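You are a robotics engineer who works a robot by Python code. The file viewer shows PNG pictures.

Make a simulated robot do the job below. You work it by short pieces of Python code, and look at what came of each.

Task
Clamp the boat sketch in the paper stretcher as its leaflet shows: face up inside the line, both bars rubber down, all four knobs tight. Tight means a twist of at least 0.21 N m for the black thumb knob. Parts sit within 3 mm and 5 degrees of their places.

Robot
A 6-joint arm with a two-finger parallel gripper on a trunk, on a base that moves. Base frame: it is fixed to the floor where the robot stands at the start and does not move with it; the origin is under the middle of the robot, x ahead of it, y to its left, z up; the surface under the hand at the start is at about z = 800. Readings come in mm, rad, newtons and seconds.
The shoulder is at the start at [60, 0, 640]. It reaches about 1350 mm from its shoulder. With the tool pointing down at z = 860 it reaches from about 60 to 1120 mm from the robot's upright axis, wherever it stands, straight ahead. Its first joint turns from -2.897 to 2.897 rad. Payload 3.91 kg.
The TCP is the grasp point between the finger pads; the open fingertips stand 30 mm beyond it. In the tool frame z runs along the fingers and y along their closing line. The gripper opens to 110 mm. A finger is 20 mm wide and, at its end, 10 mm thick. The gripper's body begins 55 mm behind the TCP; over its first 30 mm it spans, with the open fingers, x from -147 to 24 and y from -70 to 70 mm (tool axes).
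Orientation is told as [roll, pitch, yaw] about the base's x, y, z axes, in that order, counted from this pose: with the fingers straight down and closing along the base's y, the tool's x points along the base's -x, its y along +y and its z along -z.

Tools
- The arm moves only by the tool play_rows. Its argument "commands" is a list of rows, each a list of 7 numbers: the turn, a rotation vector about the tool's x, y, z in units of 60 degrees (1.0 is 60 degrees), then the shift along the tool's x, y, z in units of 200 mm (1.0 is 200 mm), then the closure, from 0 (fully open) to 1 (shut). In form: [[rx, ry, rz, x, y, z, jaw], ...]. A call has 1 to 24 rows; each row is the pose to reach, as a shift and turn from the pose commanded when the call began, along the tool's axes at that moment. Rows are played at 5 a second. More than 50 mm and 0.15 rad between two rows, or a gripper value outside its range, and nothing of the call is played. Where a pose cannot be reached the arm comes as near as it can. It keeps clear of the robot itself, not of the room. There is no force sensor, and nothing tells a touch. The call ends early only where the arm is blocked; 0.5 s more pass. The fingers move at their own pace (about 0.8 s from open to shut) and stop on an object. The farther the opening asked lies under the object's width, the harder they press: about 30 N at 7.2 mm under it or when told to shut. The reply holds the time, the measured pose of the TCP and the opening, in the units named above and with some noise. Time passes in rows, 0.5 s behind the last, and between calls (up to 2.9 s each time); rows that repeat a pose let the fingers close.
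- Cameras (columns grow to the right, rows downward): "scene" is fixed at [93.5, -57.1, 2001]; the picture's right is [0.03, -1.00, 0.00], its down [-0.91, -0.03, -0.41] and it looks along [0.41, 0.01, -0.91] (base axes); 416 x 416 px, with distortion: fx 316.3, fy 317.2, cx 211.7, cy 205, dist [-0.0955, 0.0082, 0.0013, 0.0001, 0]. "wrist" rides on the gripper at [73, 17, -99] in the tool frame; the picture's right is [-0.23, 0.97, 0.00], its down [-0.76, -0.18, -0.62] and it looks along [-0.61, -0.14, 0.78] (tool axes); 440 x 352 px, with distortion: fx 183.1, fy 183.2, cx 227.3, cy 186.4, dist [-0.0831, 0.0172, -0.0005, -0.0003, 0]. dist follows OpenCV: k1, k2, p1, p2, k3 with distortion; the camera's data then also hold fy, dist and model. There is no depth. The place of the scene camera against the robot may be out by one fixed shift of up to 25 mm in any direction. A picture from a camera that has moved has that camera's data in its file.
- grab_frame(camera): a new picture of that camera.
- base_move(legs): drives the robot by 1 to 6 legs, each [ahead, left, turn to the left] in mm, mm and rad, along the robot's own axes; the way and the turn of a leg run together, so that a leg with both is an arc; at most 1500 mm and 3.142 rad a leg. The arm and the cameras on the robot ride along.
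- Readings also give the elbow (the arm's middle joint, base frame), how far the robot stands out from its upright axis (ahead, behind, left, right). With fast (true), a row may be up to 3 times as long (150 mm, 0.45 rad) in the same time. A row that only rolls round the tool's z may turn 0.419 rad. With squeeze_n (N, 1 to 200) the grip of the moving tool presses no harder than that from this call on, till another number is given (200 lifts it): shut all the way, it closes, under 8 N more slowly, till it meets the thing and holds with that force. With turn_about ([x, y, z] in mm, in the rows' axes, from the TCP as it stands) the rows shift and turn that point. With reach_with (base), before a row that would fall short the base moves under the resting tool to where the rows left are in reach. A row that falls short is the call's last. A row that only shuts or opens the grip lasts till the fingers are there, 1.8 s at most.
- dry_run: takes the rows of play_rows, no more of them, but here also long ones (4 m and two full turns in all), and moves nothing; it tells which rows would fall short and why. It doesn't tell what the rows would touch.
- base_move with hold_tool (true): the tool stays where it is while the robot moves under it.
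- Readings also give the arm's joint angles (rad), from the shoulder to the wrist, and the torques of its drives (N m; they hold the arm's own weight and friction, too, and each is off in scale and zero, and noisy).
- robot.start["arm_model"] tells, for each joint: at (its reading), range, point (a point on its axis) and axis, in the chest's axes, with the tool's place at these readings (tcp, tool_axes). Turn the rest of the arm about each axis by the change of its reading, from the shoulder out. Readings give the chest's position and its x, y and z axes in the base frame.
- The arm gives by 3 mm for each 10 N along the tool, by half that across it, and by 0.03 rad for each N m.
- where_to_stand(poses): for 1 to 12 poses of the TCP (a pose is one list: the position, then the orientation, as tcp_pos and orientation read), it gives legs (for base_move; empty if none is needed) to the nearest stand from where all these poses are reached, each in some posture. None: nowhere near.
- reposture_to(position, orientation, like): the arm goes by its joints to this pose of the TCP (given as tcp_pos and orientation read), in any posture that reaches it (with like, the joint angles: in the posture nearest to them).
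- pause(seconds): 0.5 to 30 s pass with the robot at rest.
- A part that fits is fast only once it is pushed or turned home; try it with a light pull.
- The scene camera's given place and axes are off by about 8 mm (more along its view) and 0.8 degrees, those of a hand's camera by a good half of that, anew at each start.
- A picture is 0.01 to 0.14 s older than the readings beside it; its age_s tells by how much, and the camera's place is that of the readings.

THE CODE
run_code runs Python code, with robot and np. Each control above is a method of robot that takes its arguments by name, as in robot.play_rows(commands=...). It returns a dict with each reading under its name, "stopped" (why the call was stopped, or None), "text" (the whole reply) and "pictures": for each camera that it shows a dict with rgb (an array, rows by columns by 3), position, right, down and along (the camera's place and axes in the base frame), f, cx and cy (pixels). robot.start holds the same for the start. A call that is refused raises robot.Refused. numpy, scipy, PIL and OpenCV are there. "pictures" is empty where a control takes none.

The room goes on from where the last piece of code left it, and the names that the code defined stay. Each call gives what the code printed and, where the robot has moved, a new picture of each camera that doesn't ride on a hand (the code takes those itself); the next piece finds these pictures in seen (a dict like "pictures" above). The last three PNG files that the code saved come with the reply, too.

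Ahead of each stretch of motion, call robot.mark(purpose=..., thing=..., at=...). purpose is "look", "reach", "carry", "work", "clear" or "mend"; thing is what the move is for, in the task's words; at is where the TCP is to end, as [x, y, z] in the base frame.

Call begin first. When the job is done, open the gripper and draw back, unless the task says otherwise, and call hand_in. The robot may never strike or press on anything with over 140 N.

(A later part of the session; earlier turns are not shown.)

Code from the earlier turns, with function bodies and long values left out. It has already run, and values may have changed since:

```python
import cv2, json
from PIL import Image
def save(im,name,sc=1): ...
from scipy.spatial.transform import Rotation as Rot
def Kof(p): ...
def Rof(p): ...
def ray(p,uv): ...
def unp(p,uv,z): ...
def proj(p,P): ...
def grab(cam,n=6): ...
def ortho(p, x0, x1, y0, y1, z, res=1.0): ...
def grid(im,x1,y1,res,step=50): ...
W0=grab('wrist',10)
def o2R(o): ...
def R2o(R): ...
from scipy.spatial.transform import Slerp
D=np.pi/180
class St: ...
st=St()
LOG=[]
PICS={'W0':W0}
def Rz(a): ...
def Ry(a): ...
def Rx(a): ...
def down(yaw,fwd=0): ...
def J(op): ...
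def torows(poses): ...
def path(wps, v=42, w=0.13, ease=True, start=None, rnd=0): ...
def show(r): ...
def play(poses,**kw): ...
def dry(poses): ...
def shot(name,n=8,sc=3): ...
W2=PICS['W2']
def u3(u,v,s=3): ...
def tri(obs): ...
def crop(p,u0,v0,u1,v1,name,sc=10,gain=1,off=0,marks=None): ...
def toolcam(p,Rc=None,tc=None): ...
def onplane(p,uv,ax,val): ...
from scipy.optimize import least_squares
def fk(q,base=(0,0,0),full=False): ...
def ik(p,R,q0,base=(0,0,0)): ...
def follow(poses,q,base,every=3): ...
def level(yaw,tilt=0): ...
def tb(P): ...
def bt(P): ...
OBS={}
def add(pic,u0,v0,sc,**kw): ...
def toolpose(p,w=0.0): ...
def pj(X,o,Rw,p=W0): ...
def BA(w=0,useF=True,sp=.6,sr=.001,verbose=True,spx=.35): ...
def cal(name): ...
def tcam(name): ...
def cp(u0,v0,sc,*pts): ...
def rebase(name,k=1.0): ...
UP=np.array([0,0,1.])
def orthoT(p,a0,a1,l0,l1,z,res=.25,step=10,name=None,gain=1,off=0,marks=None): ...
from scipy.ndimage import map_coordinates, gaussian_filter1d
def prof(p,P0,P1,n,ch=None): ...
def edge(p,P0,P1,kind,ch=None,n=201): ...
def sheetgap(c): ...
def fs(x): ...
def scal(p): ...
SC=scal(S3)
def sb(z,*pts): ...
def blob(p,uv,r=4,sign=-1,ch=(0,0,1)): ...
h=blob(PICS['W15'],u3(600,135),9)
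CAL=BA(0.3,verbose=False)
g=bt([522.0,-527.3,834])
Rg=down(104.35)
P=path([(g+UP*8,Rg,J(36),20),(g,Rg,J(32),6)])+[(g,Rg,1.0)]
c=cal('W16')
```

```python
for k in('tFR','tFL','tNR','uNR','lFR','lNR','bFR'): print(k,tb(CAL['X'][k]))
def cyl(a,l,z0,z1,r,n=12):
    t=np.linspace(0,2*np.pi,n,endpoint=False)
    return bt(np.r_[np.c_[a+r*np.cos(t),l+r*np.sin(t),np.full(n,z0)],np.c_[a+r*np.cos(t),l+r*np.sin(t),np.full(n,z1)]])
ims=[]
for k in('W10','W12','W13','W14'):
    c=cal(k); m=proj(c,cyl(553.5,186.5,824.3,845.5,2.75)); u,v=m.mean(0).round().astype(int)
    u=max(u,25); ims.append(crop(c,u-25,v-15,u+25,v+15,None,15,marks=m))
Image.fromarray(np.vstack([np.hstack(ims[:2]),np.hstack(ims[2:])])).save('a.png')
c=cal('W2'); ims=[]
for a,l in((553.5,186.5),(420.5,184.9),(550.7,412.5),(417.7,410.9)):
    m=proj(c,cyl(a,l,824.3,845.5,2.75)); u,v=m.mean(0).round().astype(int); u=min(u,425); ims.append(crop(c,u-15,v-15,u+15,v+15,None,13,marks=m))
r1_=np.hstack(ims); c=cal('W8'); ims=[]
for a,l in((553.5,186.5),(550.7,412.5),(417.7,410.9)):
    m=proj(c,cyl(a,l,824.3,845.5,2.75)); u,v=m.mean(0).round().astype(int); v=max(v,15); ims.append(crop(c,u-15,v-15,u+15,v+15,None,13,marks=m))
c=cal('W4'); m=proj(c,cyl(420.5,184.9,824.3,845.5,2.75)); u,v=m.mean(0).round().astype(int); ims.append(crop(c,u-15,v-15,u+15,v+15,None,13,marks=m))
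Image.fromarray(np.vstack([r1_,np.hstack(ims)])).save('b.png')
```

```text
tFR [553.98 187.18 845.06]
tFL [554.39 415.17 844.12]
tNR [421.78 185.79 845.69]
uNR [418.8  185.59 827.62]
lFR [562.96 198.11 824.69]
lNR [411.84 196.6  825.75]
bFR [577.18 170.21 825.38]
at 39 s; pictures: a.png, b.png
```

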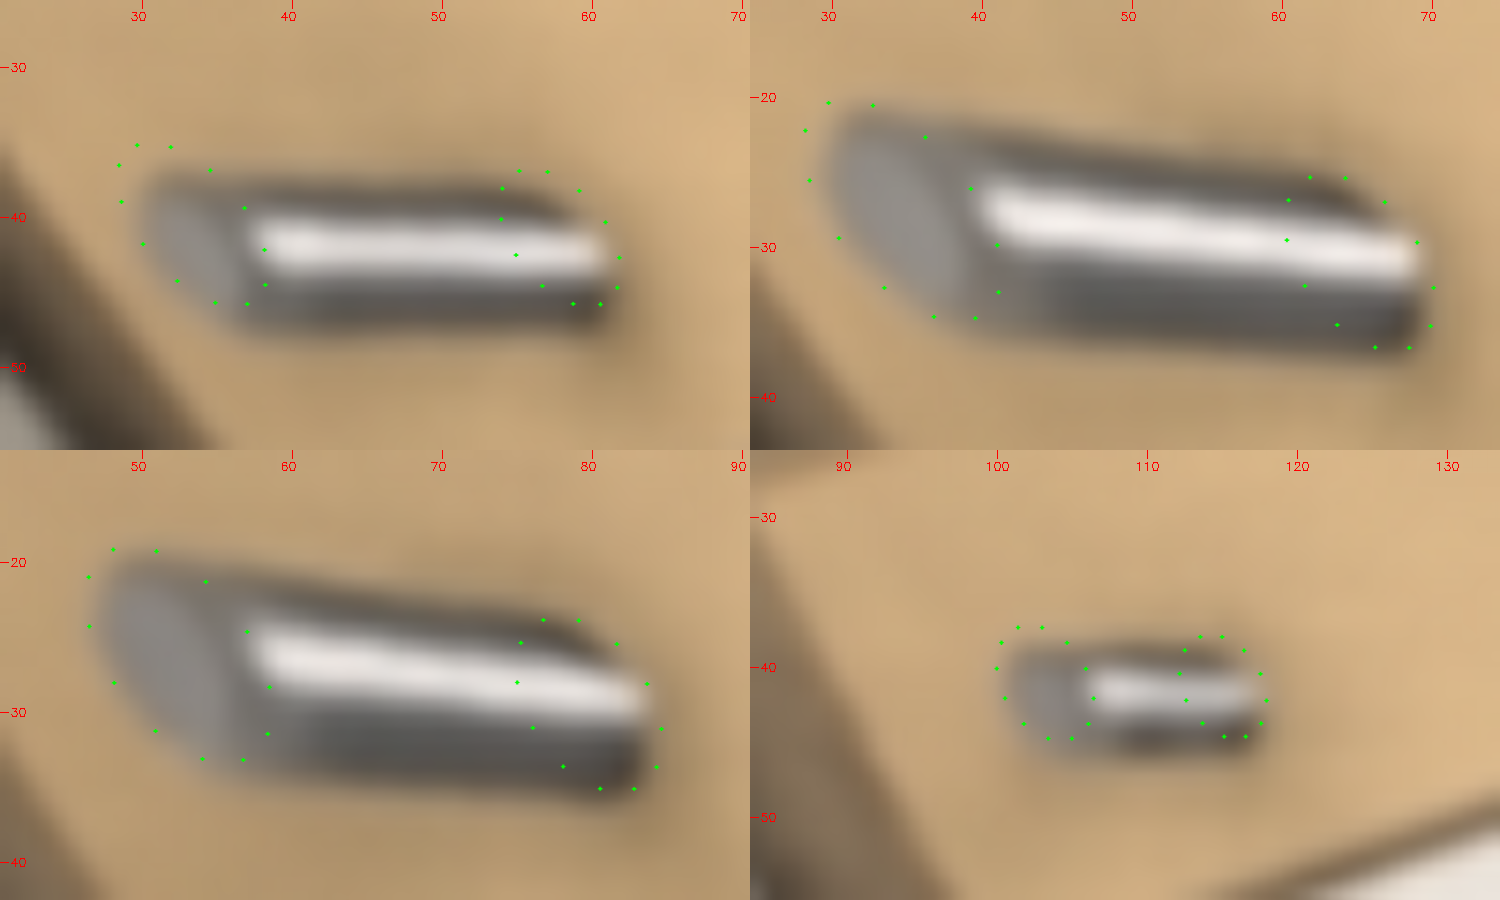

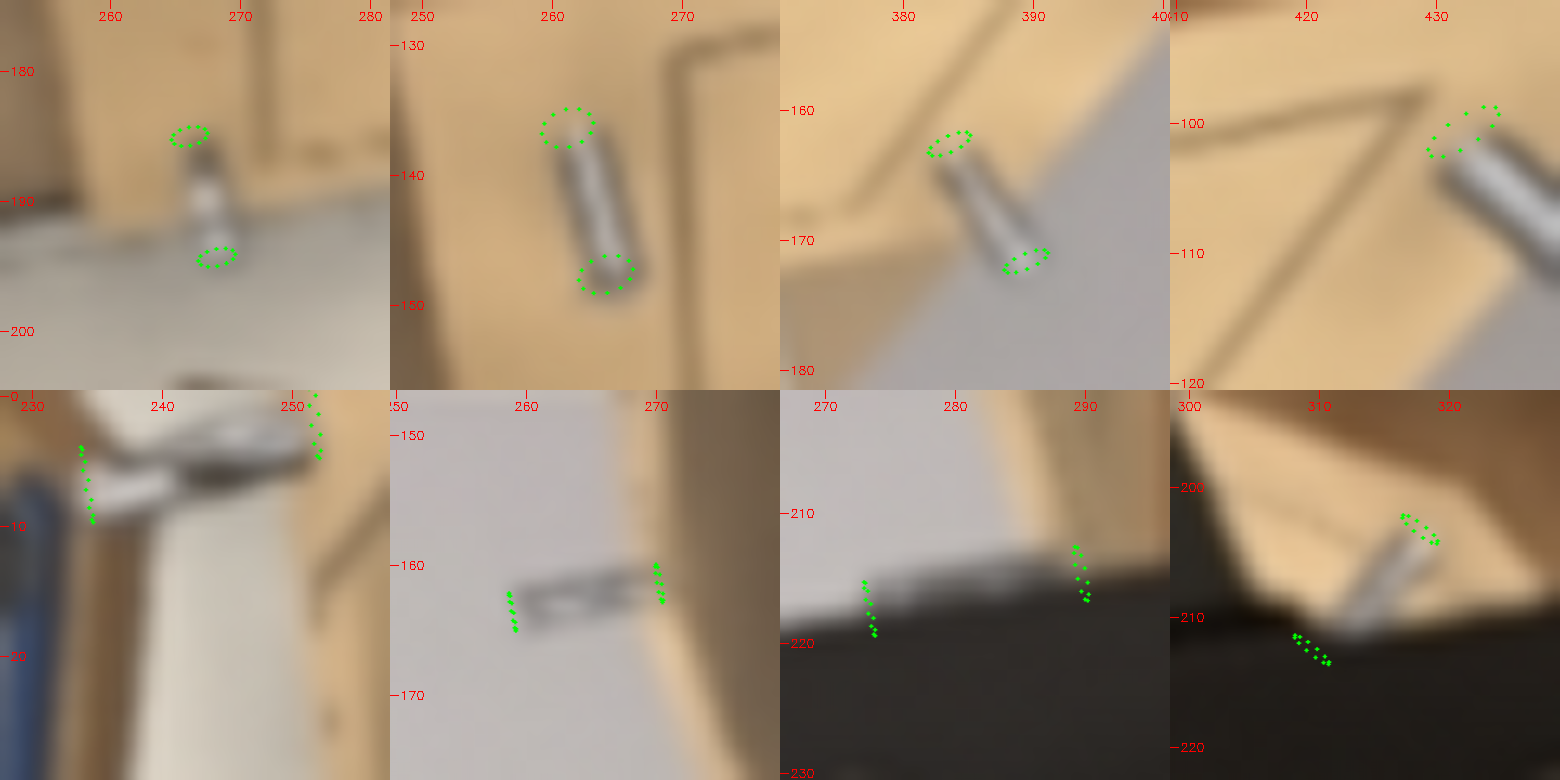

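```python
def holeT(name,zt,uv0=(184.3,38.6),r=11):
    T=tcam(name); c0=onplane(T,[uv0],2,zt)[0]
    g=((T['rgb']/255.)**2.2)@np.array([-1.,0,1])
    for it in range(3):
        pts=[]
        for t in np.linspace(0,2*np.pi,24,endpoint=False):
            rr=np.linspace(2,5.5,71); P=c0+np.outer(rr,[np.cos(t),np.sin(t),0]); uv=pj(P,T['position'],Rof(T),T)
            v=map_coordinates(g,[uv[:,1],uv[:,0]],order=3,mode='nearest'); half=(v[-8:].mean()+v[:5].min())/2
            i=np.where(v<half)[0]; i=i[-1] if len(i) else 0; pts.append(P[min(i,70)])
        pts=np.array(pts)[:,:2]; s=least_squares(lambda x:np.linalg.norm(pts-x[:2],axis=1)-x[2],[c0[0],c0[1],3.5],loss='soft_l1',f_scale=.1); c0[:2]=s.x[:2]
    return c0,s.x[2]
def barT(name,zt,xs=(-60,-45,-30,25,40,55,70,85,97),y0=0):
    T=tcam(name); g=((T['rgb']/255.)**2.2)@np.array([-1.,0,1]); out=[]
    for x in xs:
        e=[]
        for sg in(-1,1):
            P=np.c_[np.full(121,x),y0+sg*np.linspace(8,14,121),np.full(121,zt)]; uv=pj(P,T['position'],Rof(T),T)
            v=map_coordinates(g,[uv[:,1],uv[:,0]],order=3,mode='nearest'); half=(v[:15].mean()+v[-15:].mean())/2
            e.append(P[np.argmin(np.abs(v-half)),1])
        out.append([x]+e)
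    return np.array(out)
for zt in (20.5,21.5,22.5):
    B=barT('W16',zt); print(zt,holeT('W16',zt),'\n',B[:,1],'\n',B[:,2],'\n',B[:,2]-B[:,1])
STUD=dict(FR=np.array([553.9,187.1]))
robot.mark(purpose='carry',thing='first bar',at=list(bt([552.8,276.7,857])))
P=path([(st.p+UP*14,st.R,1,14),(bt([480,-515,905]),down(104.6),1,40),(bt([380,-390,925]),down(105),1),(bt([380,10,925]),down(105.5),1),(bt([548,270,900]),down(106),1),(bt([552.8,276.5,881]),down(106),1,12)],v=47,rnd=1.0)
print(len(P))
play(P); shot('W17'); c=cal('W17'); print(tb(c['T']),R2o(c['RT'])/D)
crop(PICS['W17'],130,0,330,230,'a.png',6,gain=1.2);
```

```text
20.5 (array([89.55, -0.93, 20.5 ]), np.float64(3.7128005171181533)) 
 [-11.45 -11.5  -11.4  -11.6  -11.65 -11.8  -12.   -12.   -12.1 ] 
 [ 9.45 13.3   8.65 10.7  10.15 10.35 10.2  10.1  10.15] 
 [20.9  24.8  20.05 22.3  21.8  22.15 22.2  22.1  22.25]
21.5 (array([89.62, -1.11, 21.5 ]), np.float64(3.7381331414255303)) 
 [-11.65 -11.7  -11.6  -11.85 -11.9  -12.05 -12.2  -12.25 -12.35] 
 [10.4   8.25 10.55 10.6  10.1  10.25 10.1  10.05 10.05] 
 [22.05 19.95 22.15 22.45 22.   22.3  22.3  22.3  22.4 ]
22.5 (array([89.69, -1.28, 22.5 ]), np.float64(3.7784272118258353)) 
 [-11.8  -11.9  -11.8  -12.05 -12.1  -12.25 -12.45 -12.45 -12.55] 
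 [ 9.9  13.15 12.15 10.5  10.05 10.15 10.    9.95 10.  ] 
 [21.7  25.05 23.95 22.55 22.15 22.4  22.45 22.4  22.55]
25
t 44.7 tcp [459.1, 413.9, 884.9] o [-0.002, -0.002, 1.845] open 0.5 stop None | err [-0.41  3.23 -0.88] [ 0.14 -0.08 -0.29] 
   q [-0.934, 0.527, 0.0, 1.189, 0.0, 1.419, -0.913] tq [1.68, -54.51, -1.6, -20.96, 0.22, -0.21, -0.35]
t 45.4 tcp [459.4, 414.1, 881.5] o [-0.002, -0.002, 1.845] open 0.5 stop None | err [-0.85  1.53  0.5 ] [ 0.14 -0.08 -0.29] 
   q [-0.934, 0.531, 0.0, 1.19, 0.0, 1.414, -0.913] tq [0.35, -53.85, -1.17, -21.36, 0.28, -0.09, -0.02]
[552.61 278.05 880.81] [ -0.05  -0.04 105.8 ]
at 45 s; pictures: scene, W17.png, a.png
```

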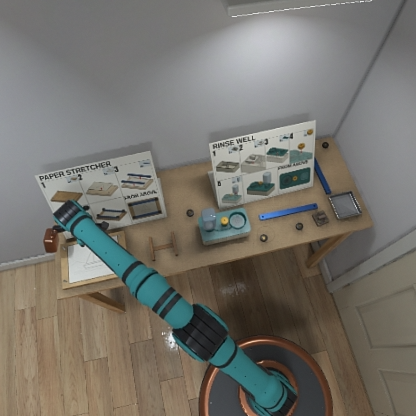

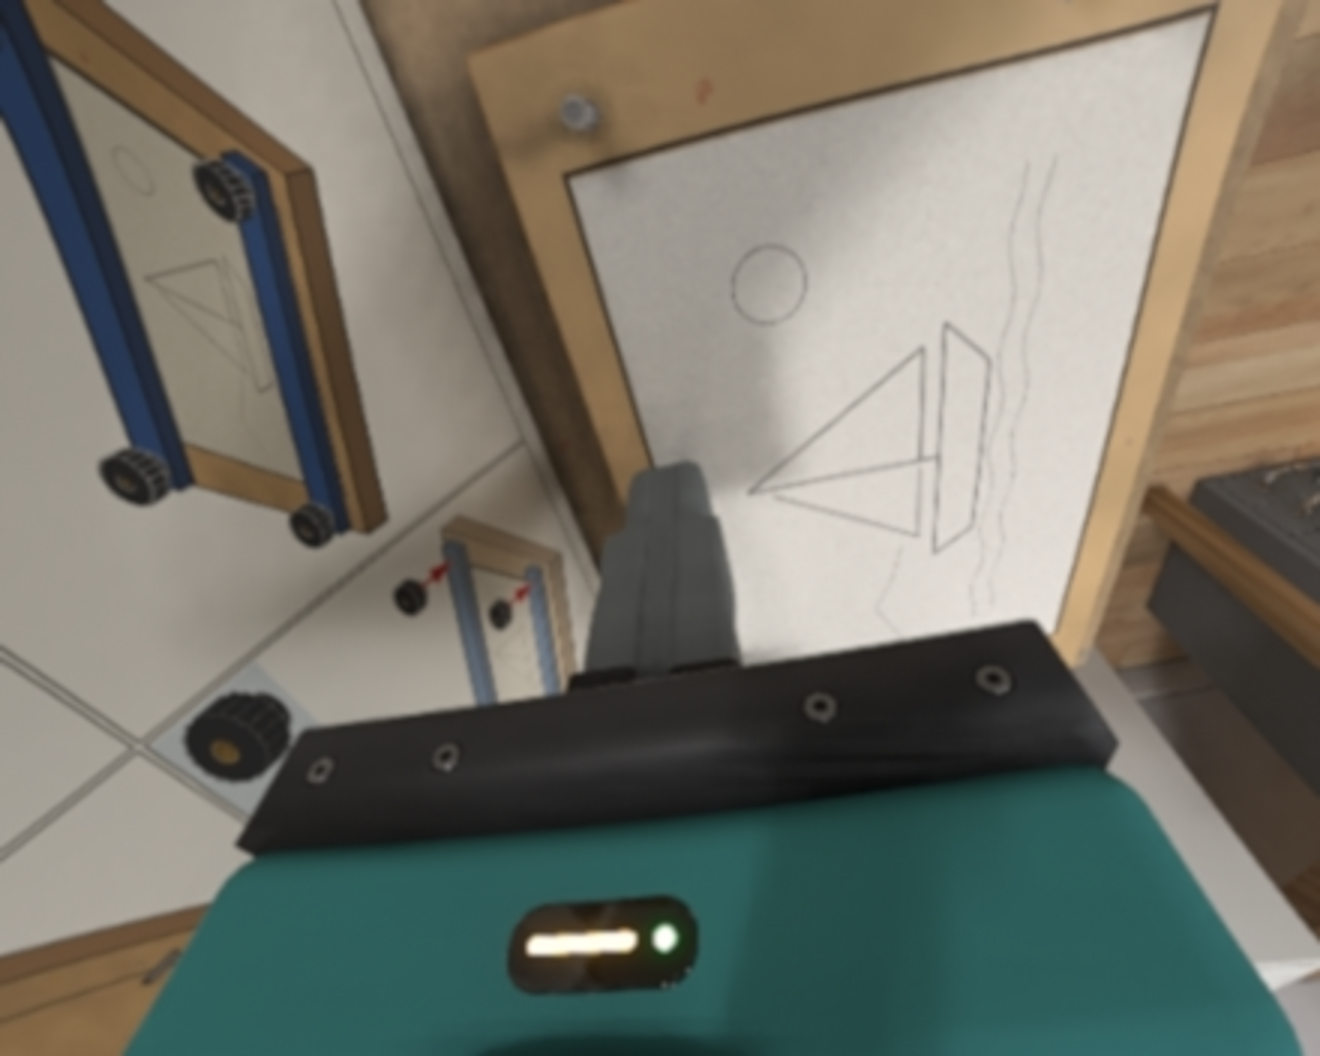

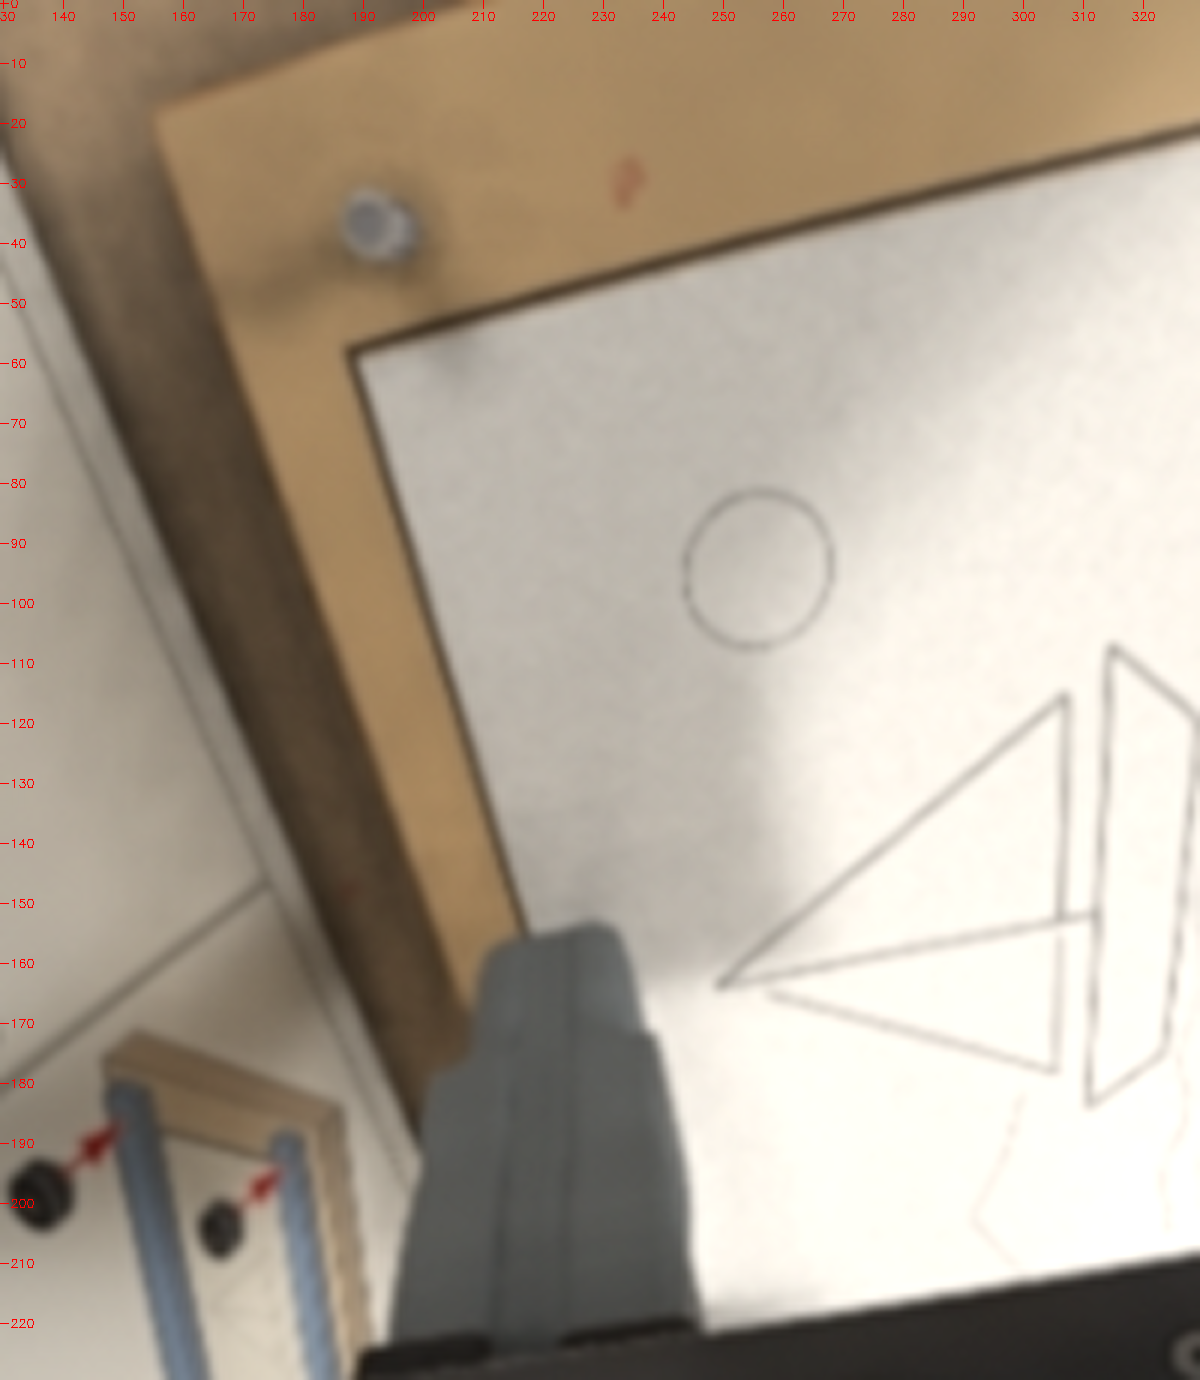

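```python
S17=scal(grab('scene',16))
a=orthoT(SC,400,640,-700,-330,808,.3,20); b=orthoT(S17,400,640,-700,-330,808,.3,20)
Image.fromarray(np.vstack([a[200:600],b[200:600]])).save('a.png')
a=crop(PICS['W1'],70,190,135,230,None,12,gain=1.5); b=crop(PICS['W3'],140,210,205,250,None,12,gain=1.5); c_=crop(W0,190,160,255,200,None,12,gain=1.5); d=crop(W2,0,205,65,245,None,12,gain=1.5)
Image.fromarray(np.vstack([np.hstack([a,b]),np.hstack([c_,d])])).save('b.png')
crop(PICS['W17'],0,0,140,190,'c.png',8,gain=1.8);
```

```text
at 45 s; pictures: a.png, b.png, c.png
```

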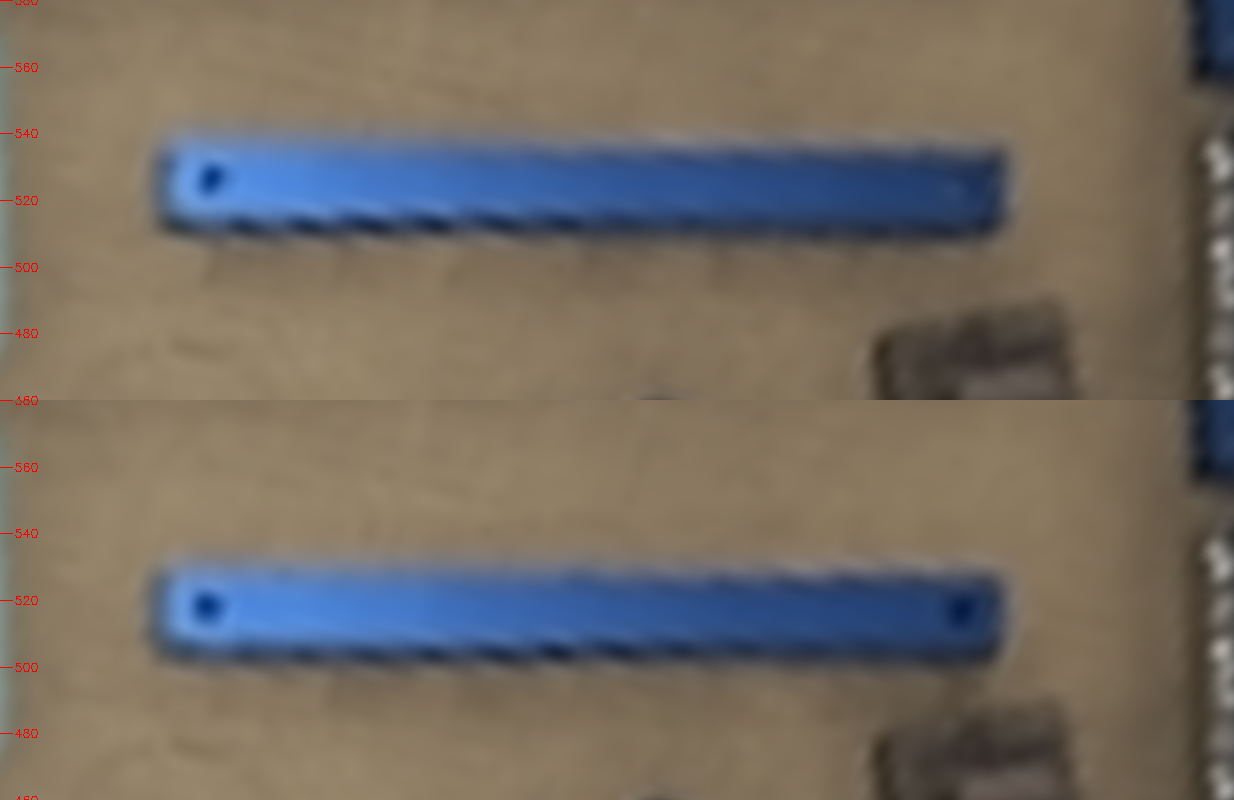

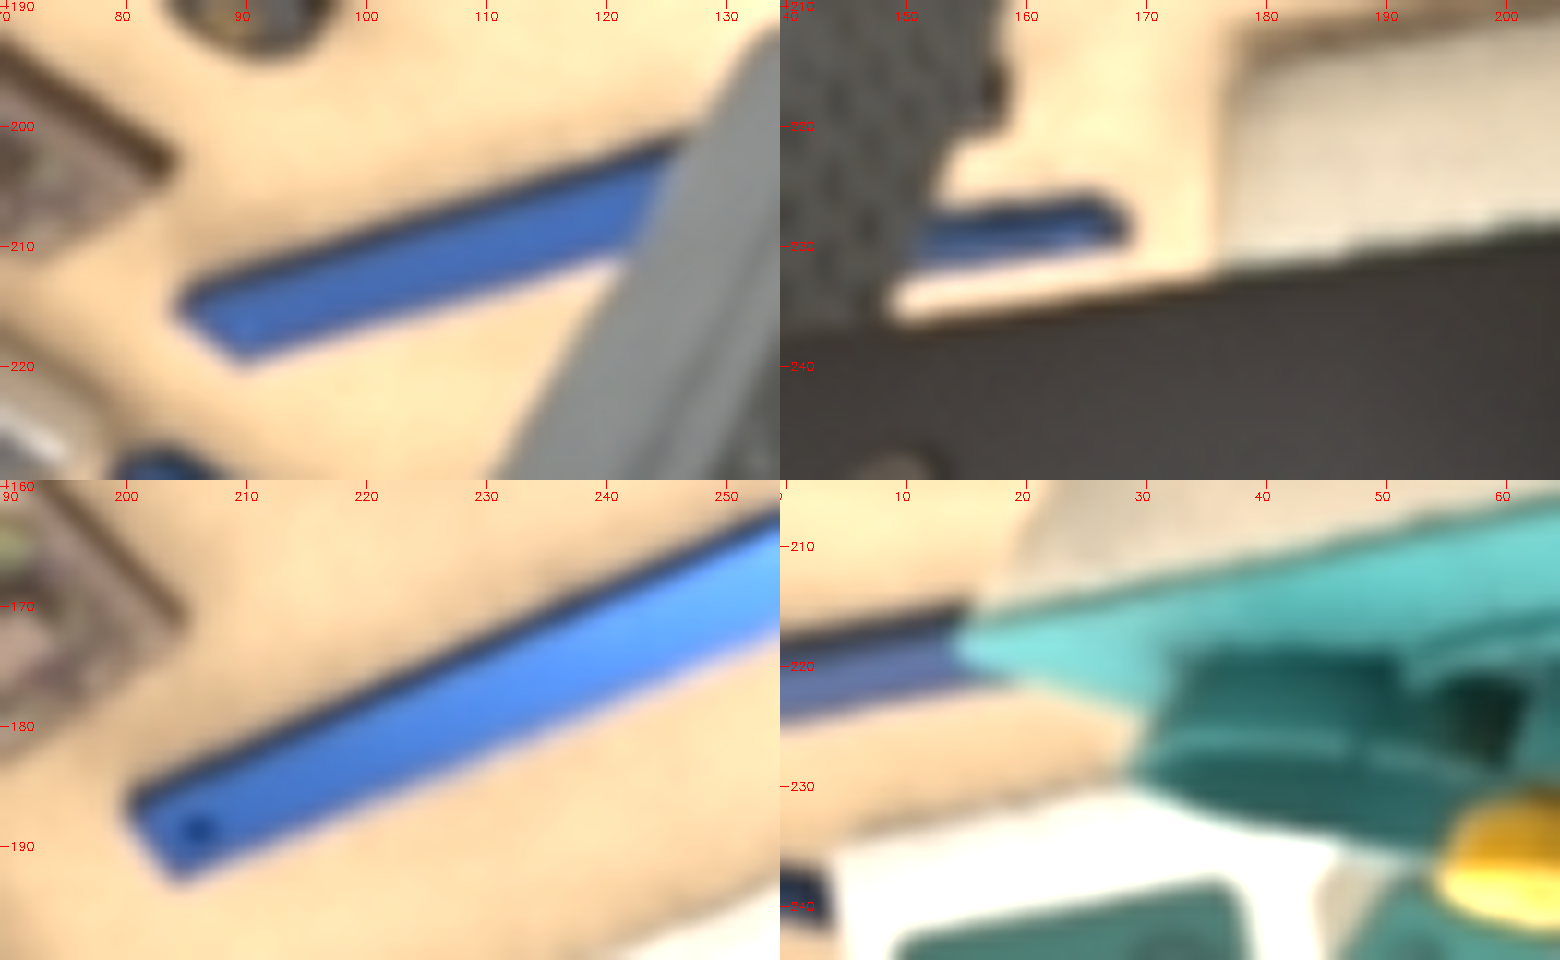

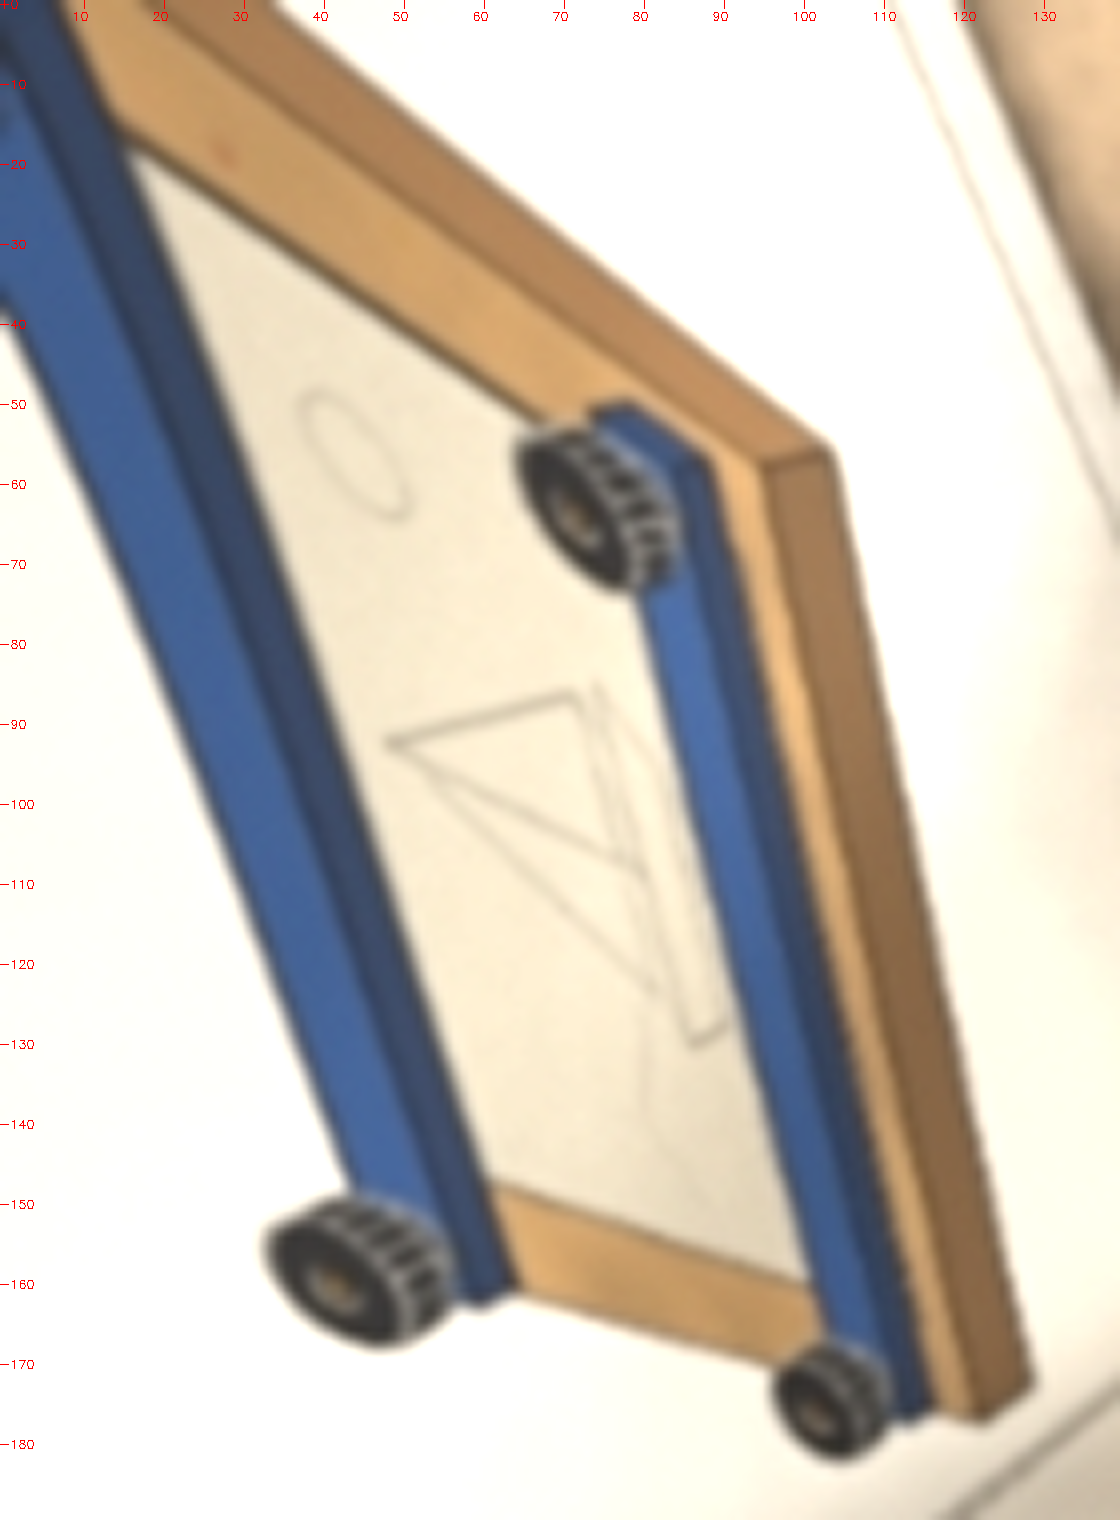

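```python
c0,c15,c16,c1,c3=[cal(k) for k in('W0','W15','W16','W1','W3')]
sp=[(c16,blob(c16,(295.8,177),5,-1,(1,0,0))),(c15,blob(c15,(287.8,159),4,-1,(1,0,0))),(c0,np.array([238.8,146.6]))]
X,e=tri(sp); print('spot',tb(X),e); X,e=tri(sp[:2]); print('spot2',tb(X),e)
# bar near side: bottom and top edge seen from low views
for nm,c,ls in(('W3',c3,(-385,-400,-415)),('W1',c1,(-520,-560,-600)),('W0',c0,(-430,-520,-600))):
    for l in ls:
        an=513.3+(l+500)*0.0105
        P,v=prof(c,[an,l,790],[an,l,835],181); P,vb=prof(c,[an,l,790],[an,l,835],181,(1,0,0))
        half=(vb[:10].mean()+vb.min())/2; zb=P[np.argmax(vb<half),2]
        af=an+22; P,vr=prof(c,[af,l,795],[af,l,825],121,(1,0,0)); half=(vr[-10:].mean()+vr.min())/2; zt=P[np.where(vr<half)[0][-1],2]
        print(nm,l,'bottom',zb,'far top',zt)
# table texture height by matching W15 and W16
def ncc_z(pa,pb,a0,a1,l0,l1,zs):
    out=[]
    for z in zs:
        ims=[]
        for p in(pa,pb):
            A,Lq=np.meshgrid(np.arange(a0,a1,.4),np.arange(l0,l1,.4),indexing='ij'); uv=pj(bt(np.c_[A.ravel(),Lq.ravel(),np.full(A.size,z)]),p['position'],Rof(p),p)
            g=map_coordinates(np.log(p['rgb'].astype(float).mean(2)+3),[uv[:,1],uv[:,0]],order=3).reshape(A.shape); ims.append((cv2.GaussianBlur(g,(0,0),1)-cv2.GaussianBlur(g,(0,0),6)).astype(np.float32))
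        m=cv2.matchTemplate(ims[0],ims[1][8:-8,8:-8],cv2.TM_CCOEFF_NORMED); i=np.unravel_index(m.argmax(),m.shape); out.append((z,round(float(m.max()),2),(int(i[0])-8)*.4,(int(i[1])-8)*.4))
    return out
for reg in[(560,590,-620,-570),(465,500,-585,-545),(400,430,-580,-545)]: print(reg,ncc_z(c15,c16,*reg,[796,800,804]))
print(tb(c15['T']),tb(c16['T']))
for l in LOG[-6:]: print(l['t'],l['tcp_pos'],l['opening'],l['joint torques'],l['chest position'])
a=crop(c16,180,140,270,200,'a.png',16,gain=2.2,marks=proj(tcam('W16'),[[x,y,z] for x in(10,-10) for y in(-10.8,10.8) for z in(30,)]))
```

```text
spot [ 461.76 -493.36  800.98] [array([-0.44,  0.08]), array([-0.06,  0.46]), array([-0.31, -0.14])]
spot2 [ 462.57 -496.59  804.95] [array([-0.08,  0.03]), array([ 0.07, -0.03])]
W3 -385 bottom 801.5 far top 825.0
W3 -400 bottom 801.5 far top 808.25
W3 -415 bottom 800.75 far top 808.25
W1 -520 bottom 801.25 far top 812.0
W1 -560 bottom 801.0 far top 813.75
W1 -600 bottom 800.5 far top 813.5
W0 -430 bottom 799.75 far top 813.0
W0 -520 bottom 799.25 far top 812.5
W0 -600 bottom 800.5 far top 812.5
(560, 590, -620, -570) [(796, 0.88, -0.8, 0.0), (800, 0.89, -0.4, 0.0), (804, 0.88, 0.0, 0.0)]
(465, 500, -585, -545) [(796, 0.75, 0.4, -0.4), (800, 0.75, 0.0, 0.0), (804, 0.76, 0.0, 0.0)]
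(400, 430, -580, -545) [(796, 0.88, 1.2000000000000002, -0.8), (800, 0.89, 0.8, -0.4), (804, 0.87, 0.4, -0.4)]
[ 526.06 -529.63  870.16] [ 523.74 -525.97  832.48]
30.5 [393.7, 415.3, 855.8] 43.5 [3.26, -43.04, -0.69, -17.33, -0.51, -0.64, -0.28] [-70.5, -302.6, 640.1]
31.9 [375.1, 410.8, 933.9] 44.2 [0.62, -48.33, -0.7, -20.93, 0.35, -0.18, -0.23] [-70.1, -302.4, 640.1]
37.2 [646.5, -371.7, 870.0] 44.2 [0.09, -38.04, -0.67, -20.03, 0.3, -0.15, -0.16] [-69.9, -305.7, 638.7]
38.9 [642.9, -369.7, 832.9] 21.6 [0.51, -38.98, -1.25, -20.12, 0.39, 0.03, -0.34] [-69.9, -305.7, 638.7]
44.7 [459.1, 413.9, 884.9] 0.5 [1.68, -54.51, -1.6, -20.96, 0.22, -0.21, -0.35] [-69.9, -302.0, 640.6]
45.4 [459.4, 414.1, 881.5] 0.5 [0.35, -53.85, -1.17, -21.36, 0.28, -0.09, -0.02] [-69.9, -302.0, 640.5]
at 45 s; pictures: a.png
```

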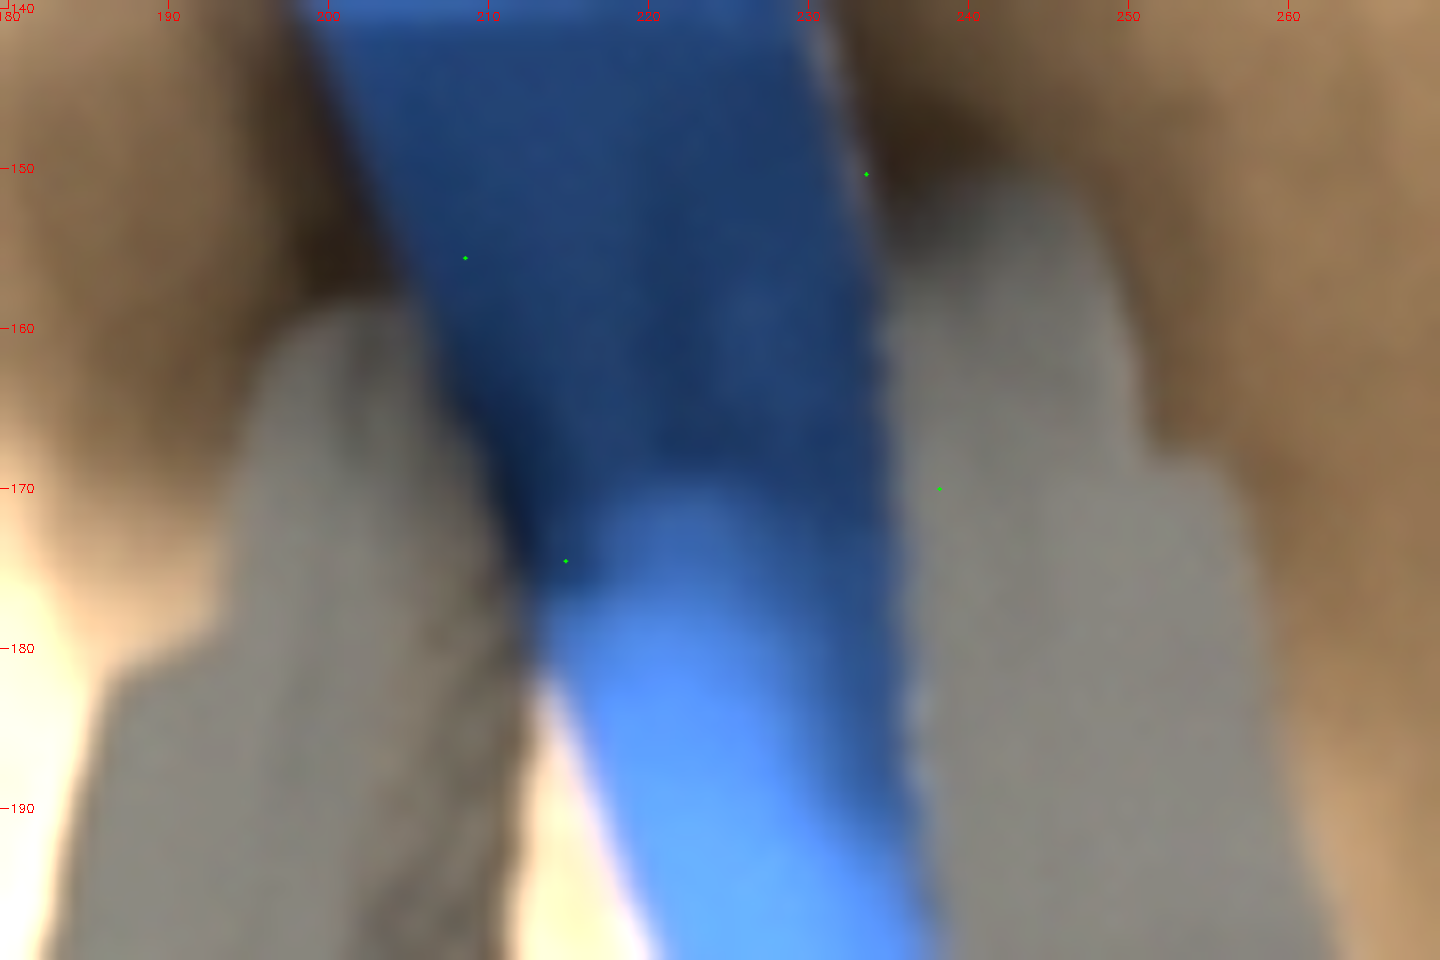

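```python
robot.mark(purpose='mend',thing='first bar',at=list(bt([516.5,-510,831])))
P=path([(bt([530,255,905]),down(106),J(10),30),(bt([385,20,925]),down(105.5),J(40)),(bt([385,-330,925]),down(105),J(40)),(bt([514.7,-510,862]),down(105.1),J(40))],v=48,rnd=1.3)
print(len(P))
play(P); shot('W18',sc=0); c=cal('W18'); print(tb(c['T']),R2o(c['RT'])/D)
orthoT(c,440,620,-680,-370,812,.2,20,'b.png');
```

```text
21
t 50.6 tcp [629.2, -356.7, 862.6] o [0.003, -0.001, 1.834] open 39.9 stop None | err [-1.83 -0.59  0.6 ] [ 0.01  0.18 -0.02] 
   q [0.075, 0.209, 0.0, 1.703, -0.002, 1.227, -1.906] tq [-0.2, -35.22, -0.59, -21.17, 0.17, 0.02, -0.15]
[ 513.26 -510.02  862.2 ] [  0.18   0.05 105.03]
at 51 s; pictures: scene, b.png
```

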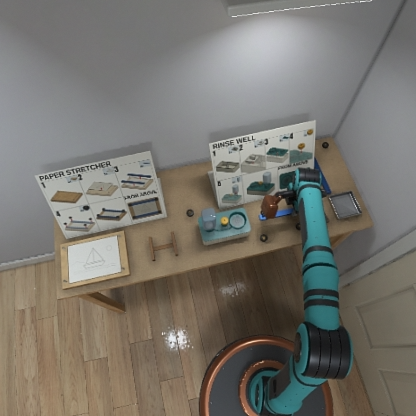

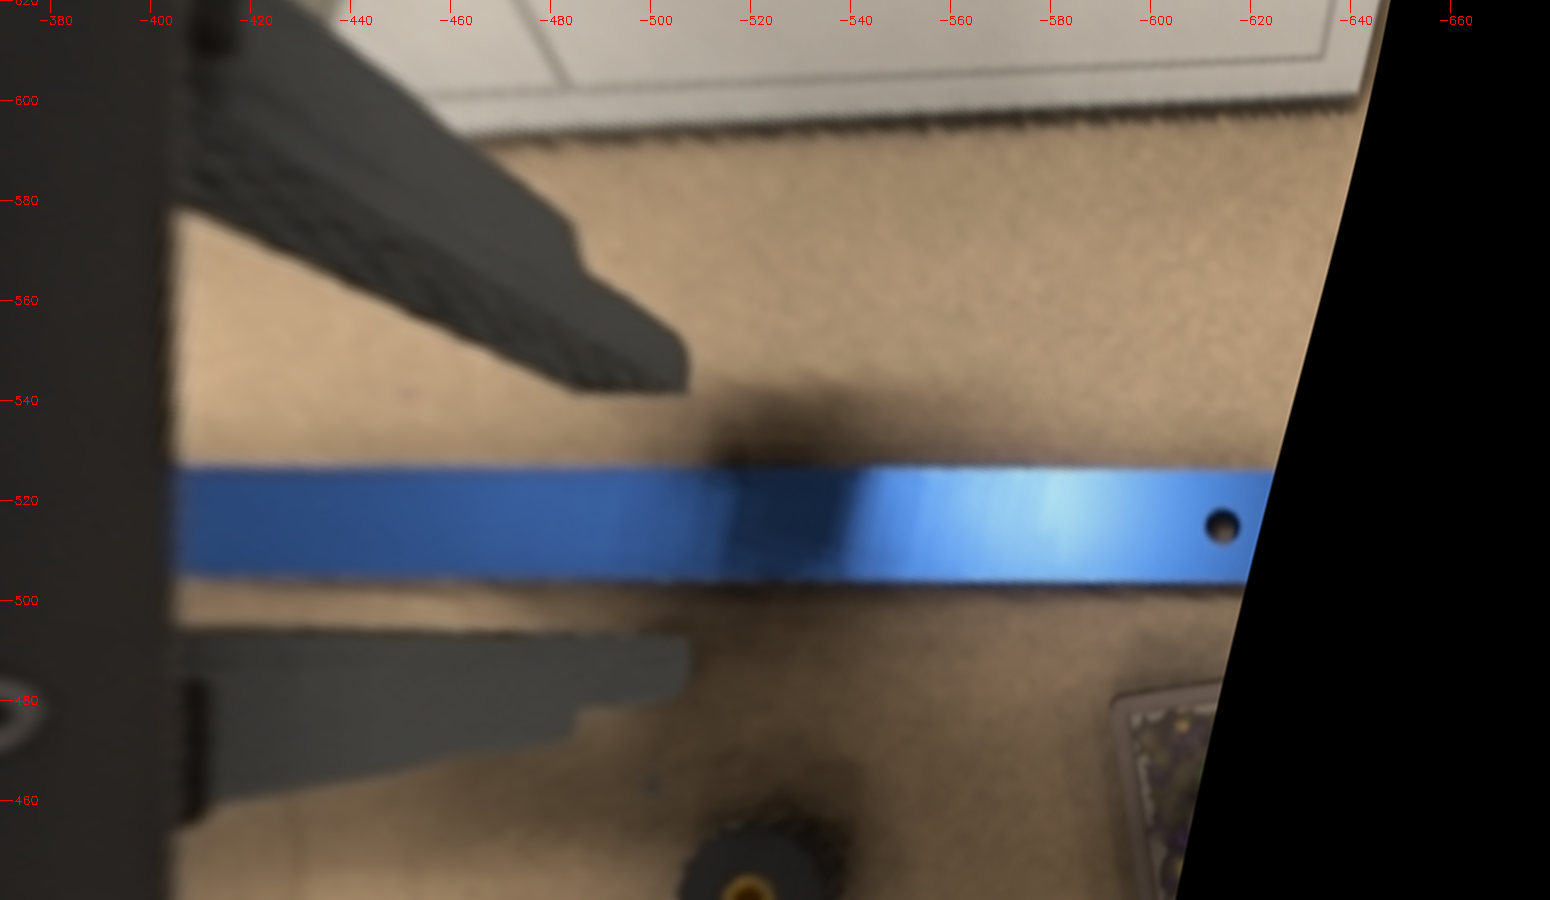

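```python
g=bt([516.3,-508.6,830.0]); Rg=down(105.05)
P=path([(g+UP*7,Rg,J(34),20),(g,Rg,J(30),5)])+[(g,Rg,1.0)]
play(P); shot('W19',sc=0); c=cal('W19'); print(tb(c['T']),R2o(c['RT'])/D)
a=crop(PICS['W19'],140,0,290,230,None,5,gain=1.4)
play(path([(g+UP*12,Rg,1,5)])); shot('W20',sc=0); c=cal('W20'); print(tb(c['T']),R2o(c['RT'])/D)
b=crop(PICS['W20'],140,0,290,230,None,5,gain=1.4); Image.fromarray(np.hstack([a,b])).save('a.png')
```

```text
t 52.6 tcp [632.6, -353.3, 829.3] o [0.004, -0.001, 1.834] open 21.4 stop None | err [ 0.39  1.04 -0.7 ] [-0.    0.24  0.03] 
   q [0.072, 0.229, 0.0, 1.738, -0.002, 1.175, -1.902] tq [0.3, -35.71, -0.77, -19.28, 0.07, 0.02, -0.09]
[ 516.67 -507.98  830.06] [  0.28   0.05 105.  ]
t 53.8 tcp [631.6, -354.2, 840.0] o [0.004, -0.003, 1.833] open 21.4 stop None | err [-0.61  0.14 -2.  ] [ 0.11  0.27 -0.03] 
   q [0.072, 0.223, 0.0, 1.726, -0.002, 1.194, -1.902] tq [0.01, -37.78, -0.64, -21.08, 0.21, 0.12, -0.24]
[ 516.53 -508.22  840.12] [  0.26  -0.02 105.09]
at 54 s; pictures: scene, a.png
```

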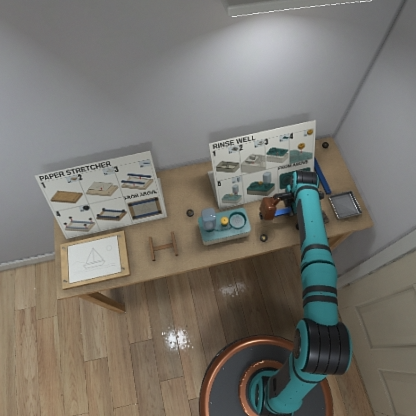

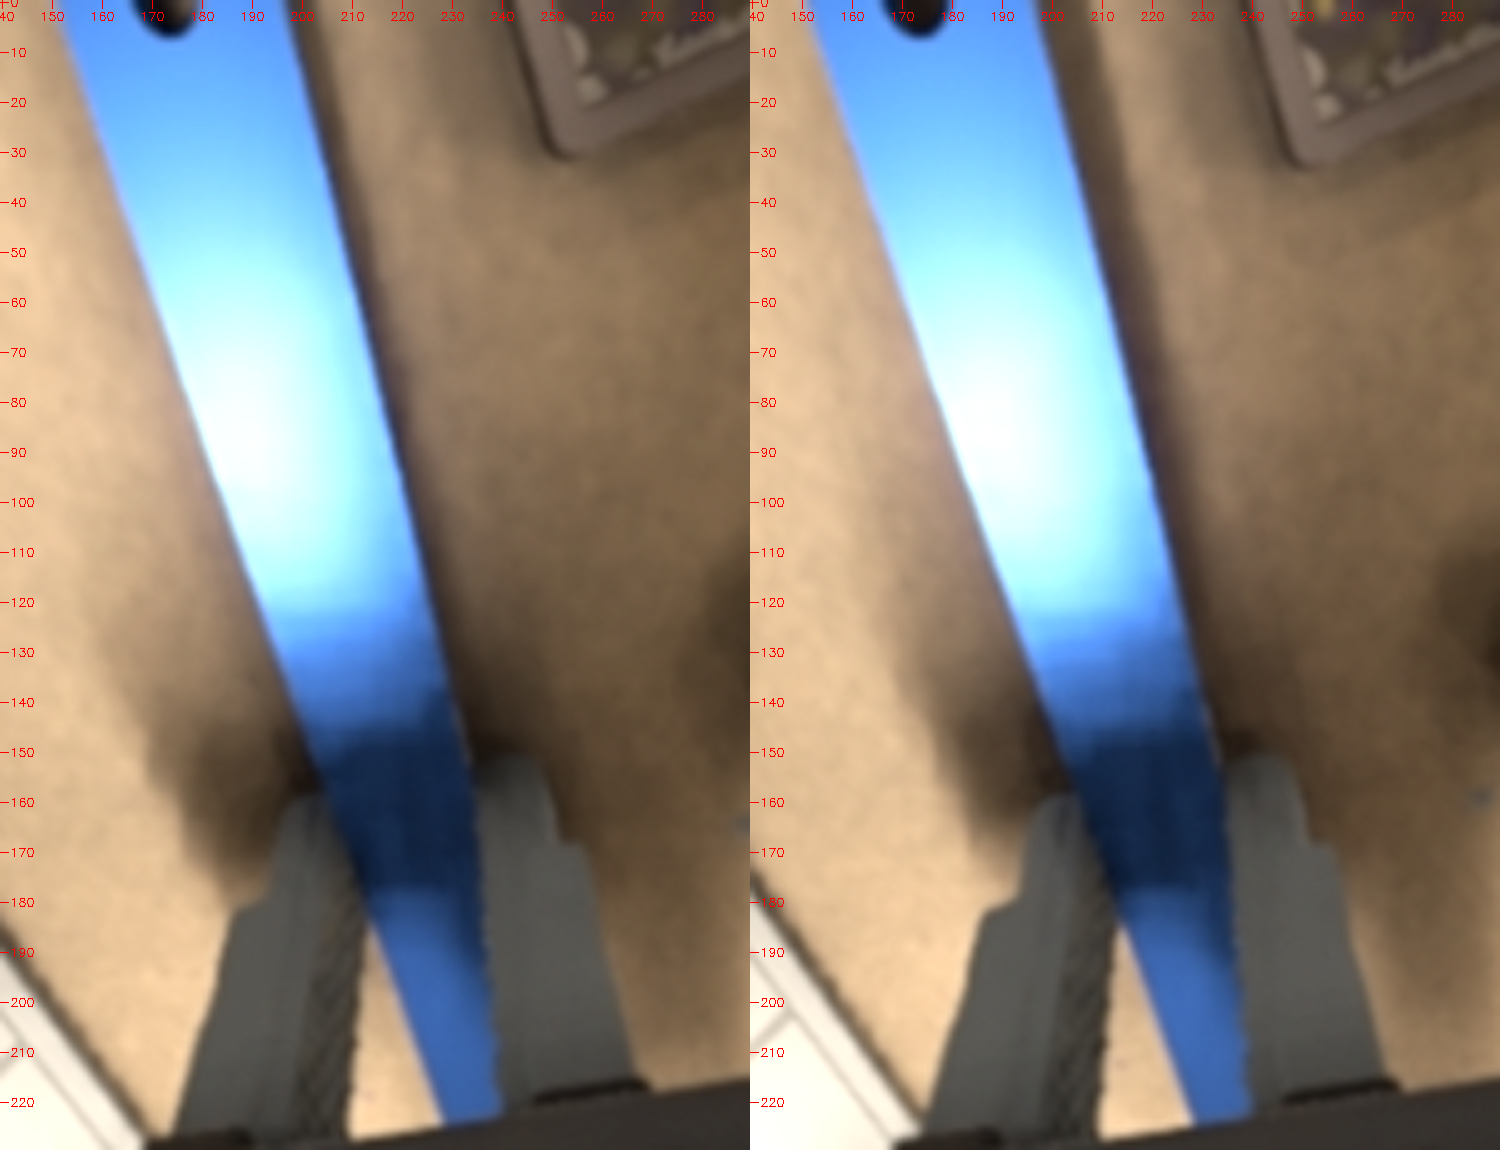

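```python
def smooth(wps,v=46,w=0.135,acc=13,rad=40,start=None,vend=4,v0=4,jfrac=1.0):
    # rounded polyline with a trapezoid speed profile; rotation counts as length at v/w mm per rad
    P=[start or (st.p,st.R,st.jaw)]+[(np.array(x[0],float),x[1],x[2]) for x in wps]
    S=[0]
    for a,b in zip(P[:-1],P[1:]): S.append(S[-1]+max(np.linalg.norm(b[0]-a[0]),Rot.from_matrix(a[1].T@b[1]).magnitude()*v/w,1e-3))
    S=np.array(S); Lt=S[-1]; sl=Slerp(S,Rot.from_matrix([x[1] for x in P])); PP=np.array([x[0] for x in P])
    for n in range(1,200):
        i=np.arange(n); inc=np.minimum(np.minimum(v0+acc*(i+.5),vend+acc*(n-1-i+.3)),v)
        if inc.sum()>=Lt: break
    ss=np.minimum(np.cumsum(inc)/inc.sum()*Lt,Lt); out=[]
    for s_ in ss:
        h=min(rad,s_*.6,(Lt-s_)*.6); tt=np.linspace(s_-h,s_+h,15)
        out.append((np.array([np.interp(tt,S,PP[:,k]).mean() for k in range(3)]),sl(s_).as_matrix(),float(np.interp(s_,S,[x[2] for x in P]))))
    return out
robot.mark(purpose='carry',thing='first bar',at=list(bt([552.6,293,855])))
P=smooth([(st.p+UP*20,st.R,1),(bt([470,-495,905]),down(105),1),(bt([385,-400,925]),down(105),1)],v=36,acc=9)
play(P); shot('W21',sc=0)
a=crop(PICS['W20'],140,0,290,230,None,5,gain=1.4);b=crop(PICS['W21'],140,0,290,230,None,5,gain=1.4); Image.fromarray(np.hstack([a,b])).save('a.png')
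```

```text
t 56.3 tcp [476.7, -285.0, 924.2] o [0.004, -0.003, 1.833] open 21.4 stop None | err [-0.2  -0.77 -0.8 ] [0.11 0.27 0.02] 
   q [-0.035, -0.065, 0.0, 1.908, -0.002, 1.3, -1.796] tq [0.07, -21.51, -1.05, -20.32, 0.34, 0.05, -0.27]
at 56 s; pictures: scene, a.png
```

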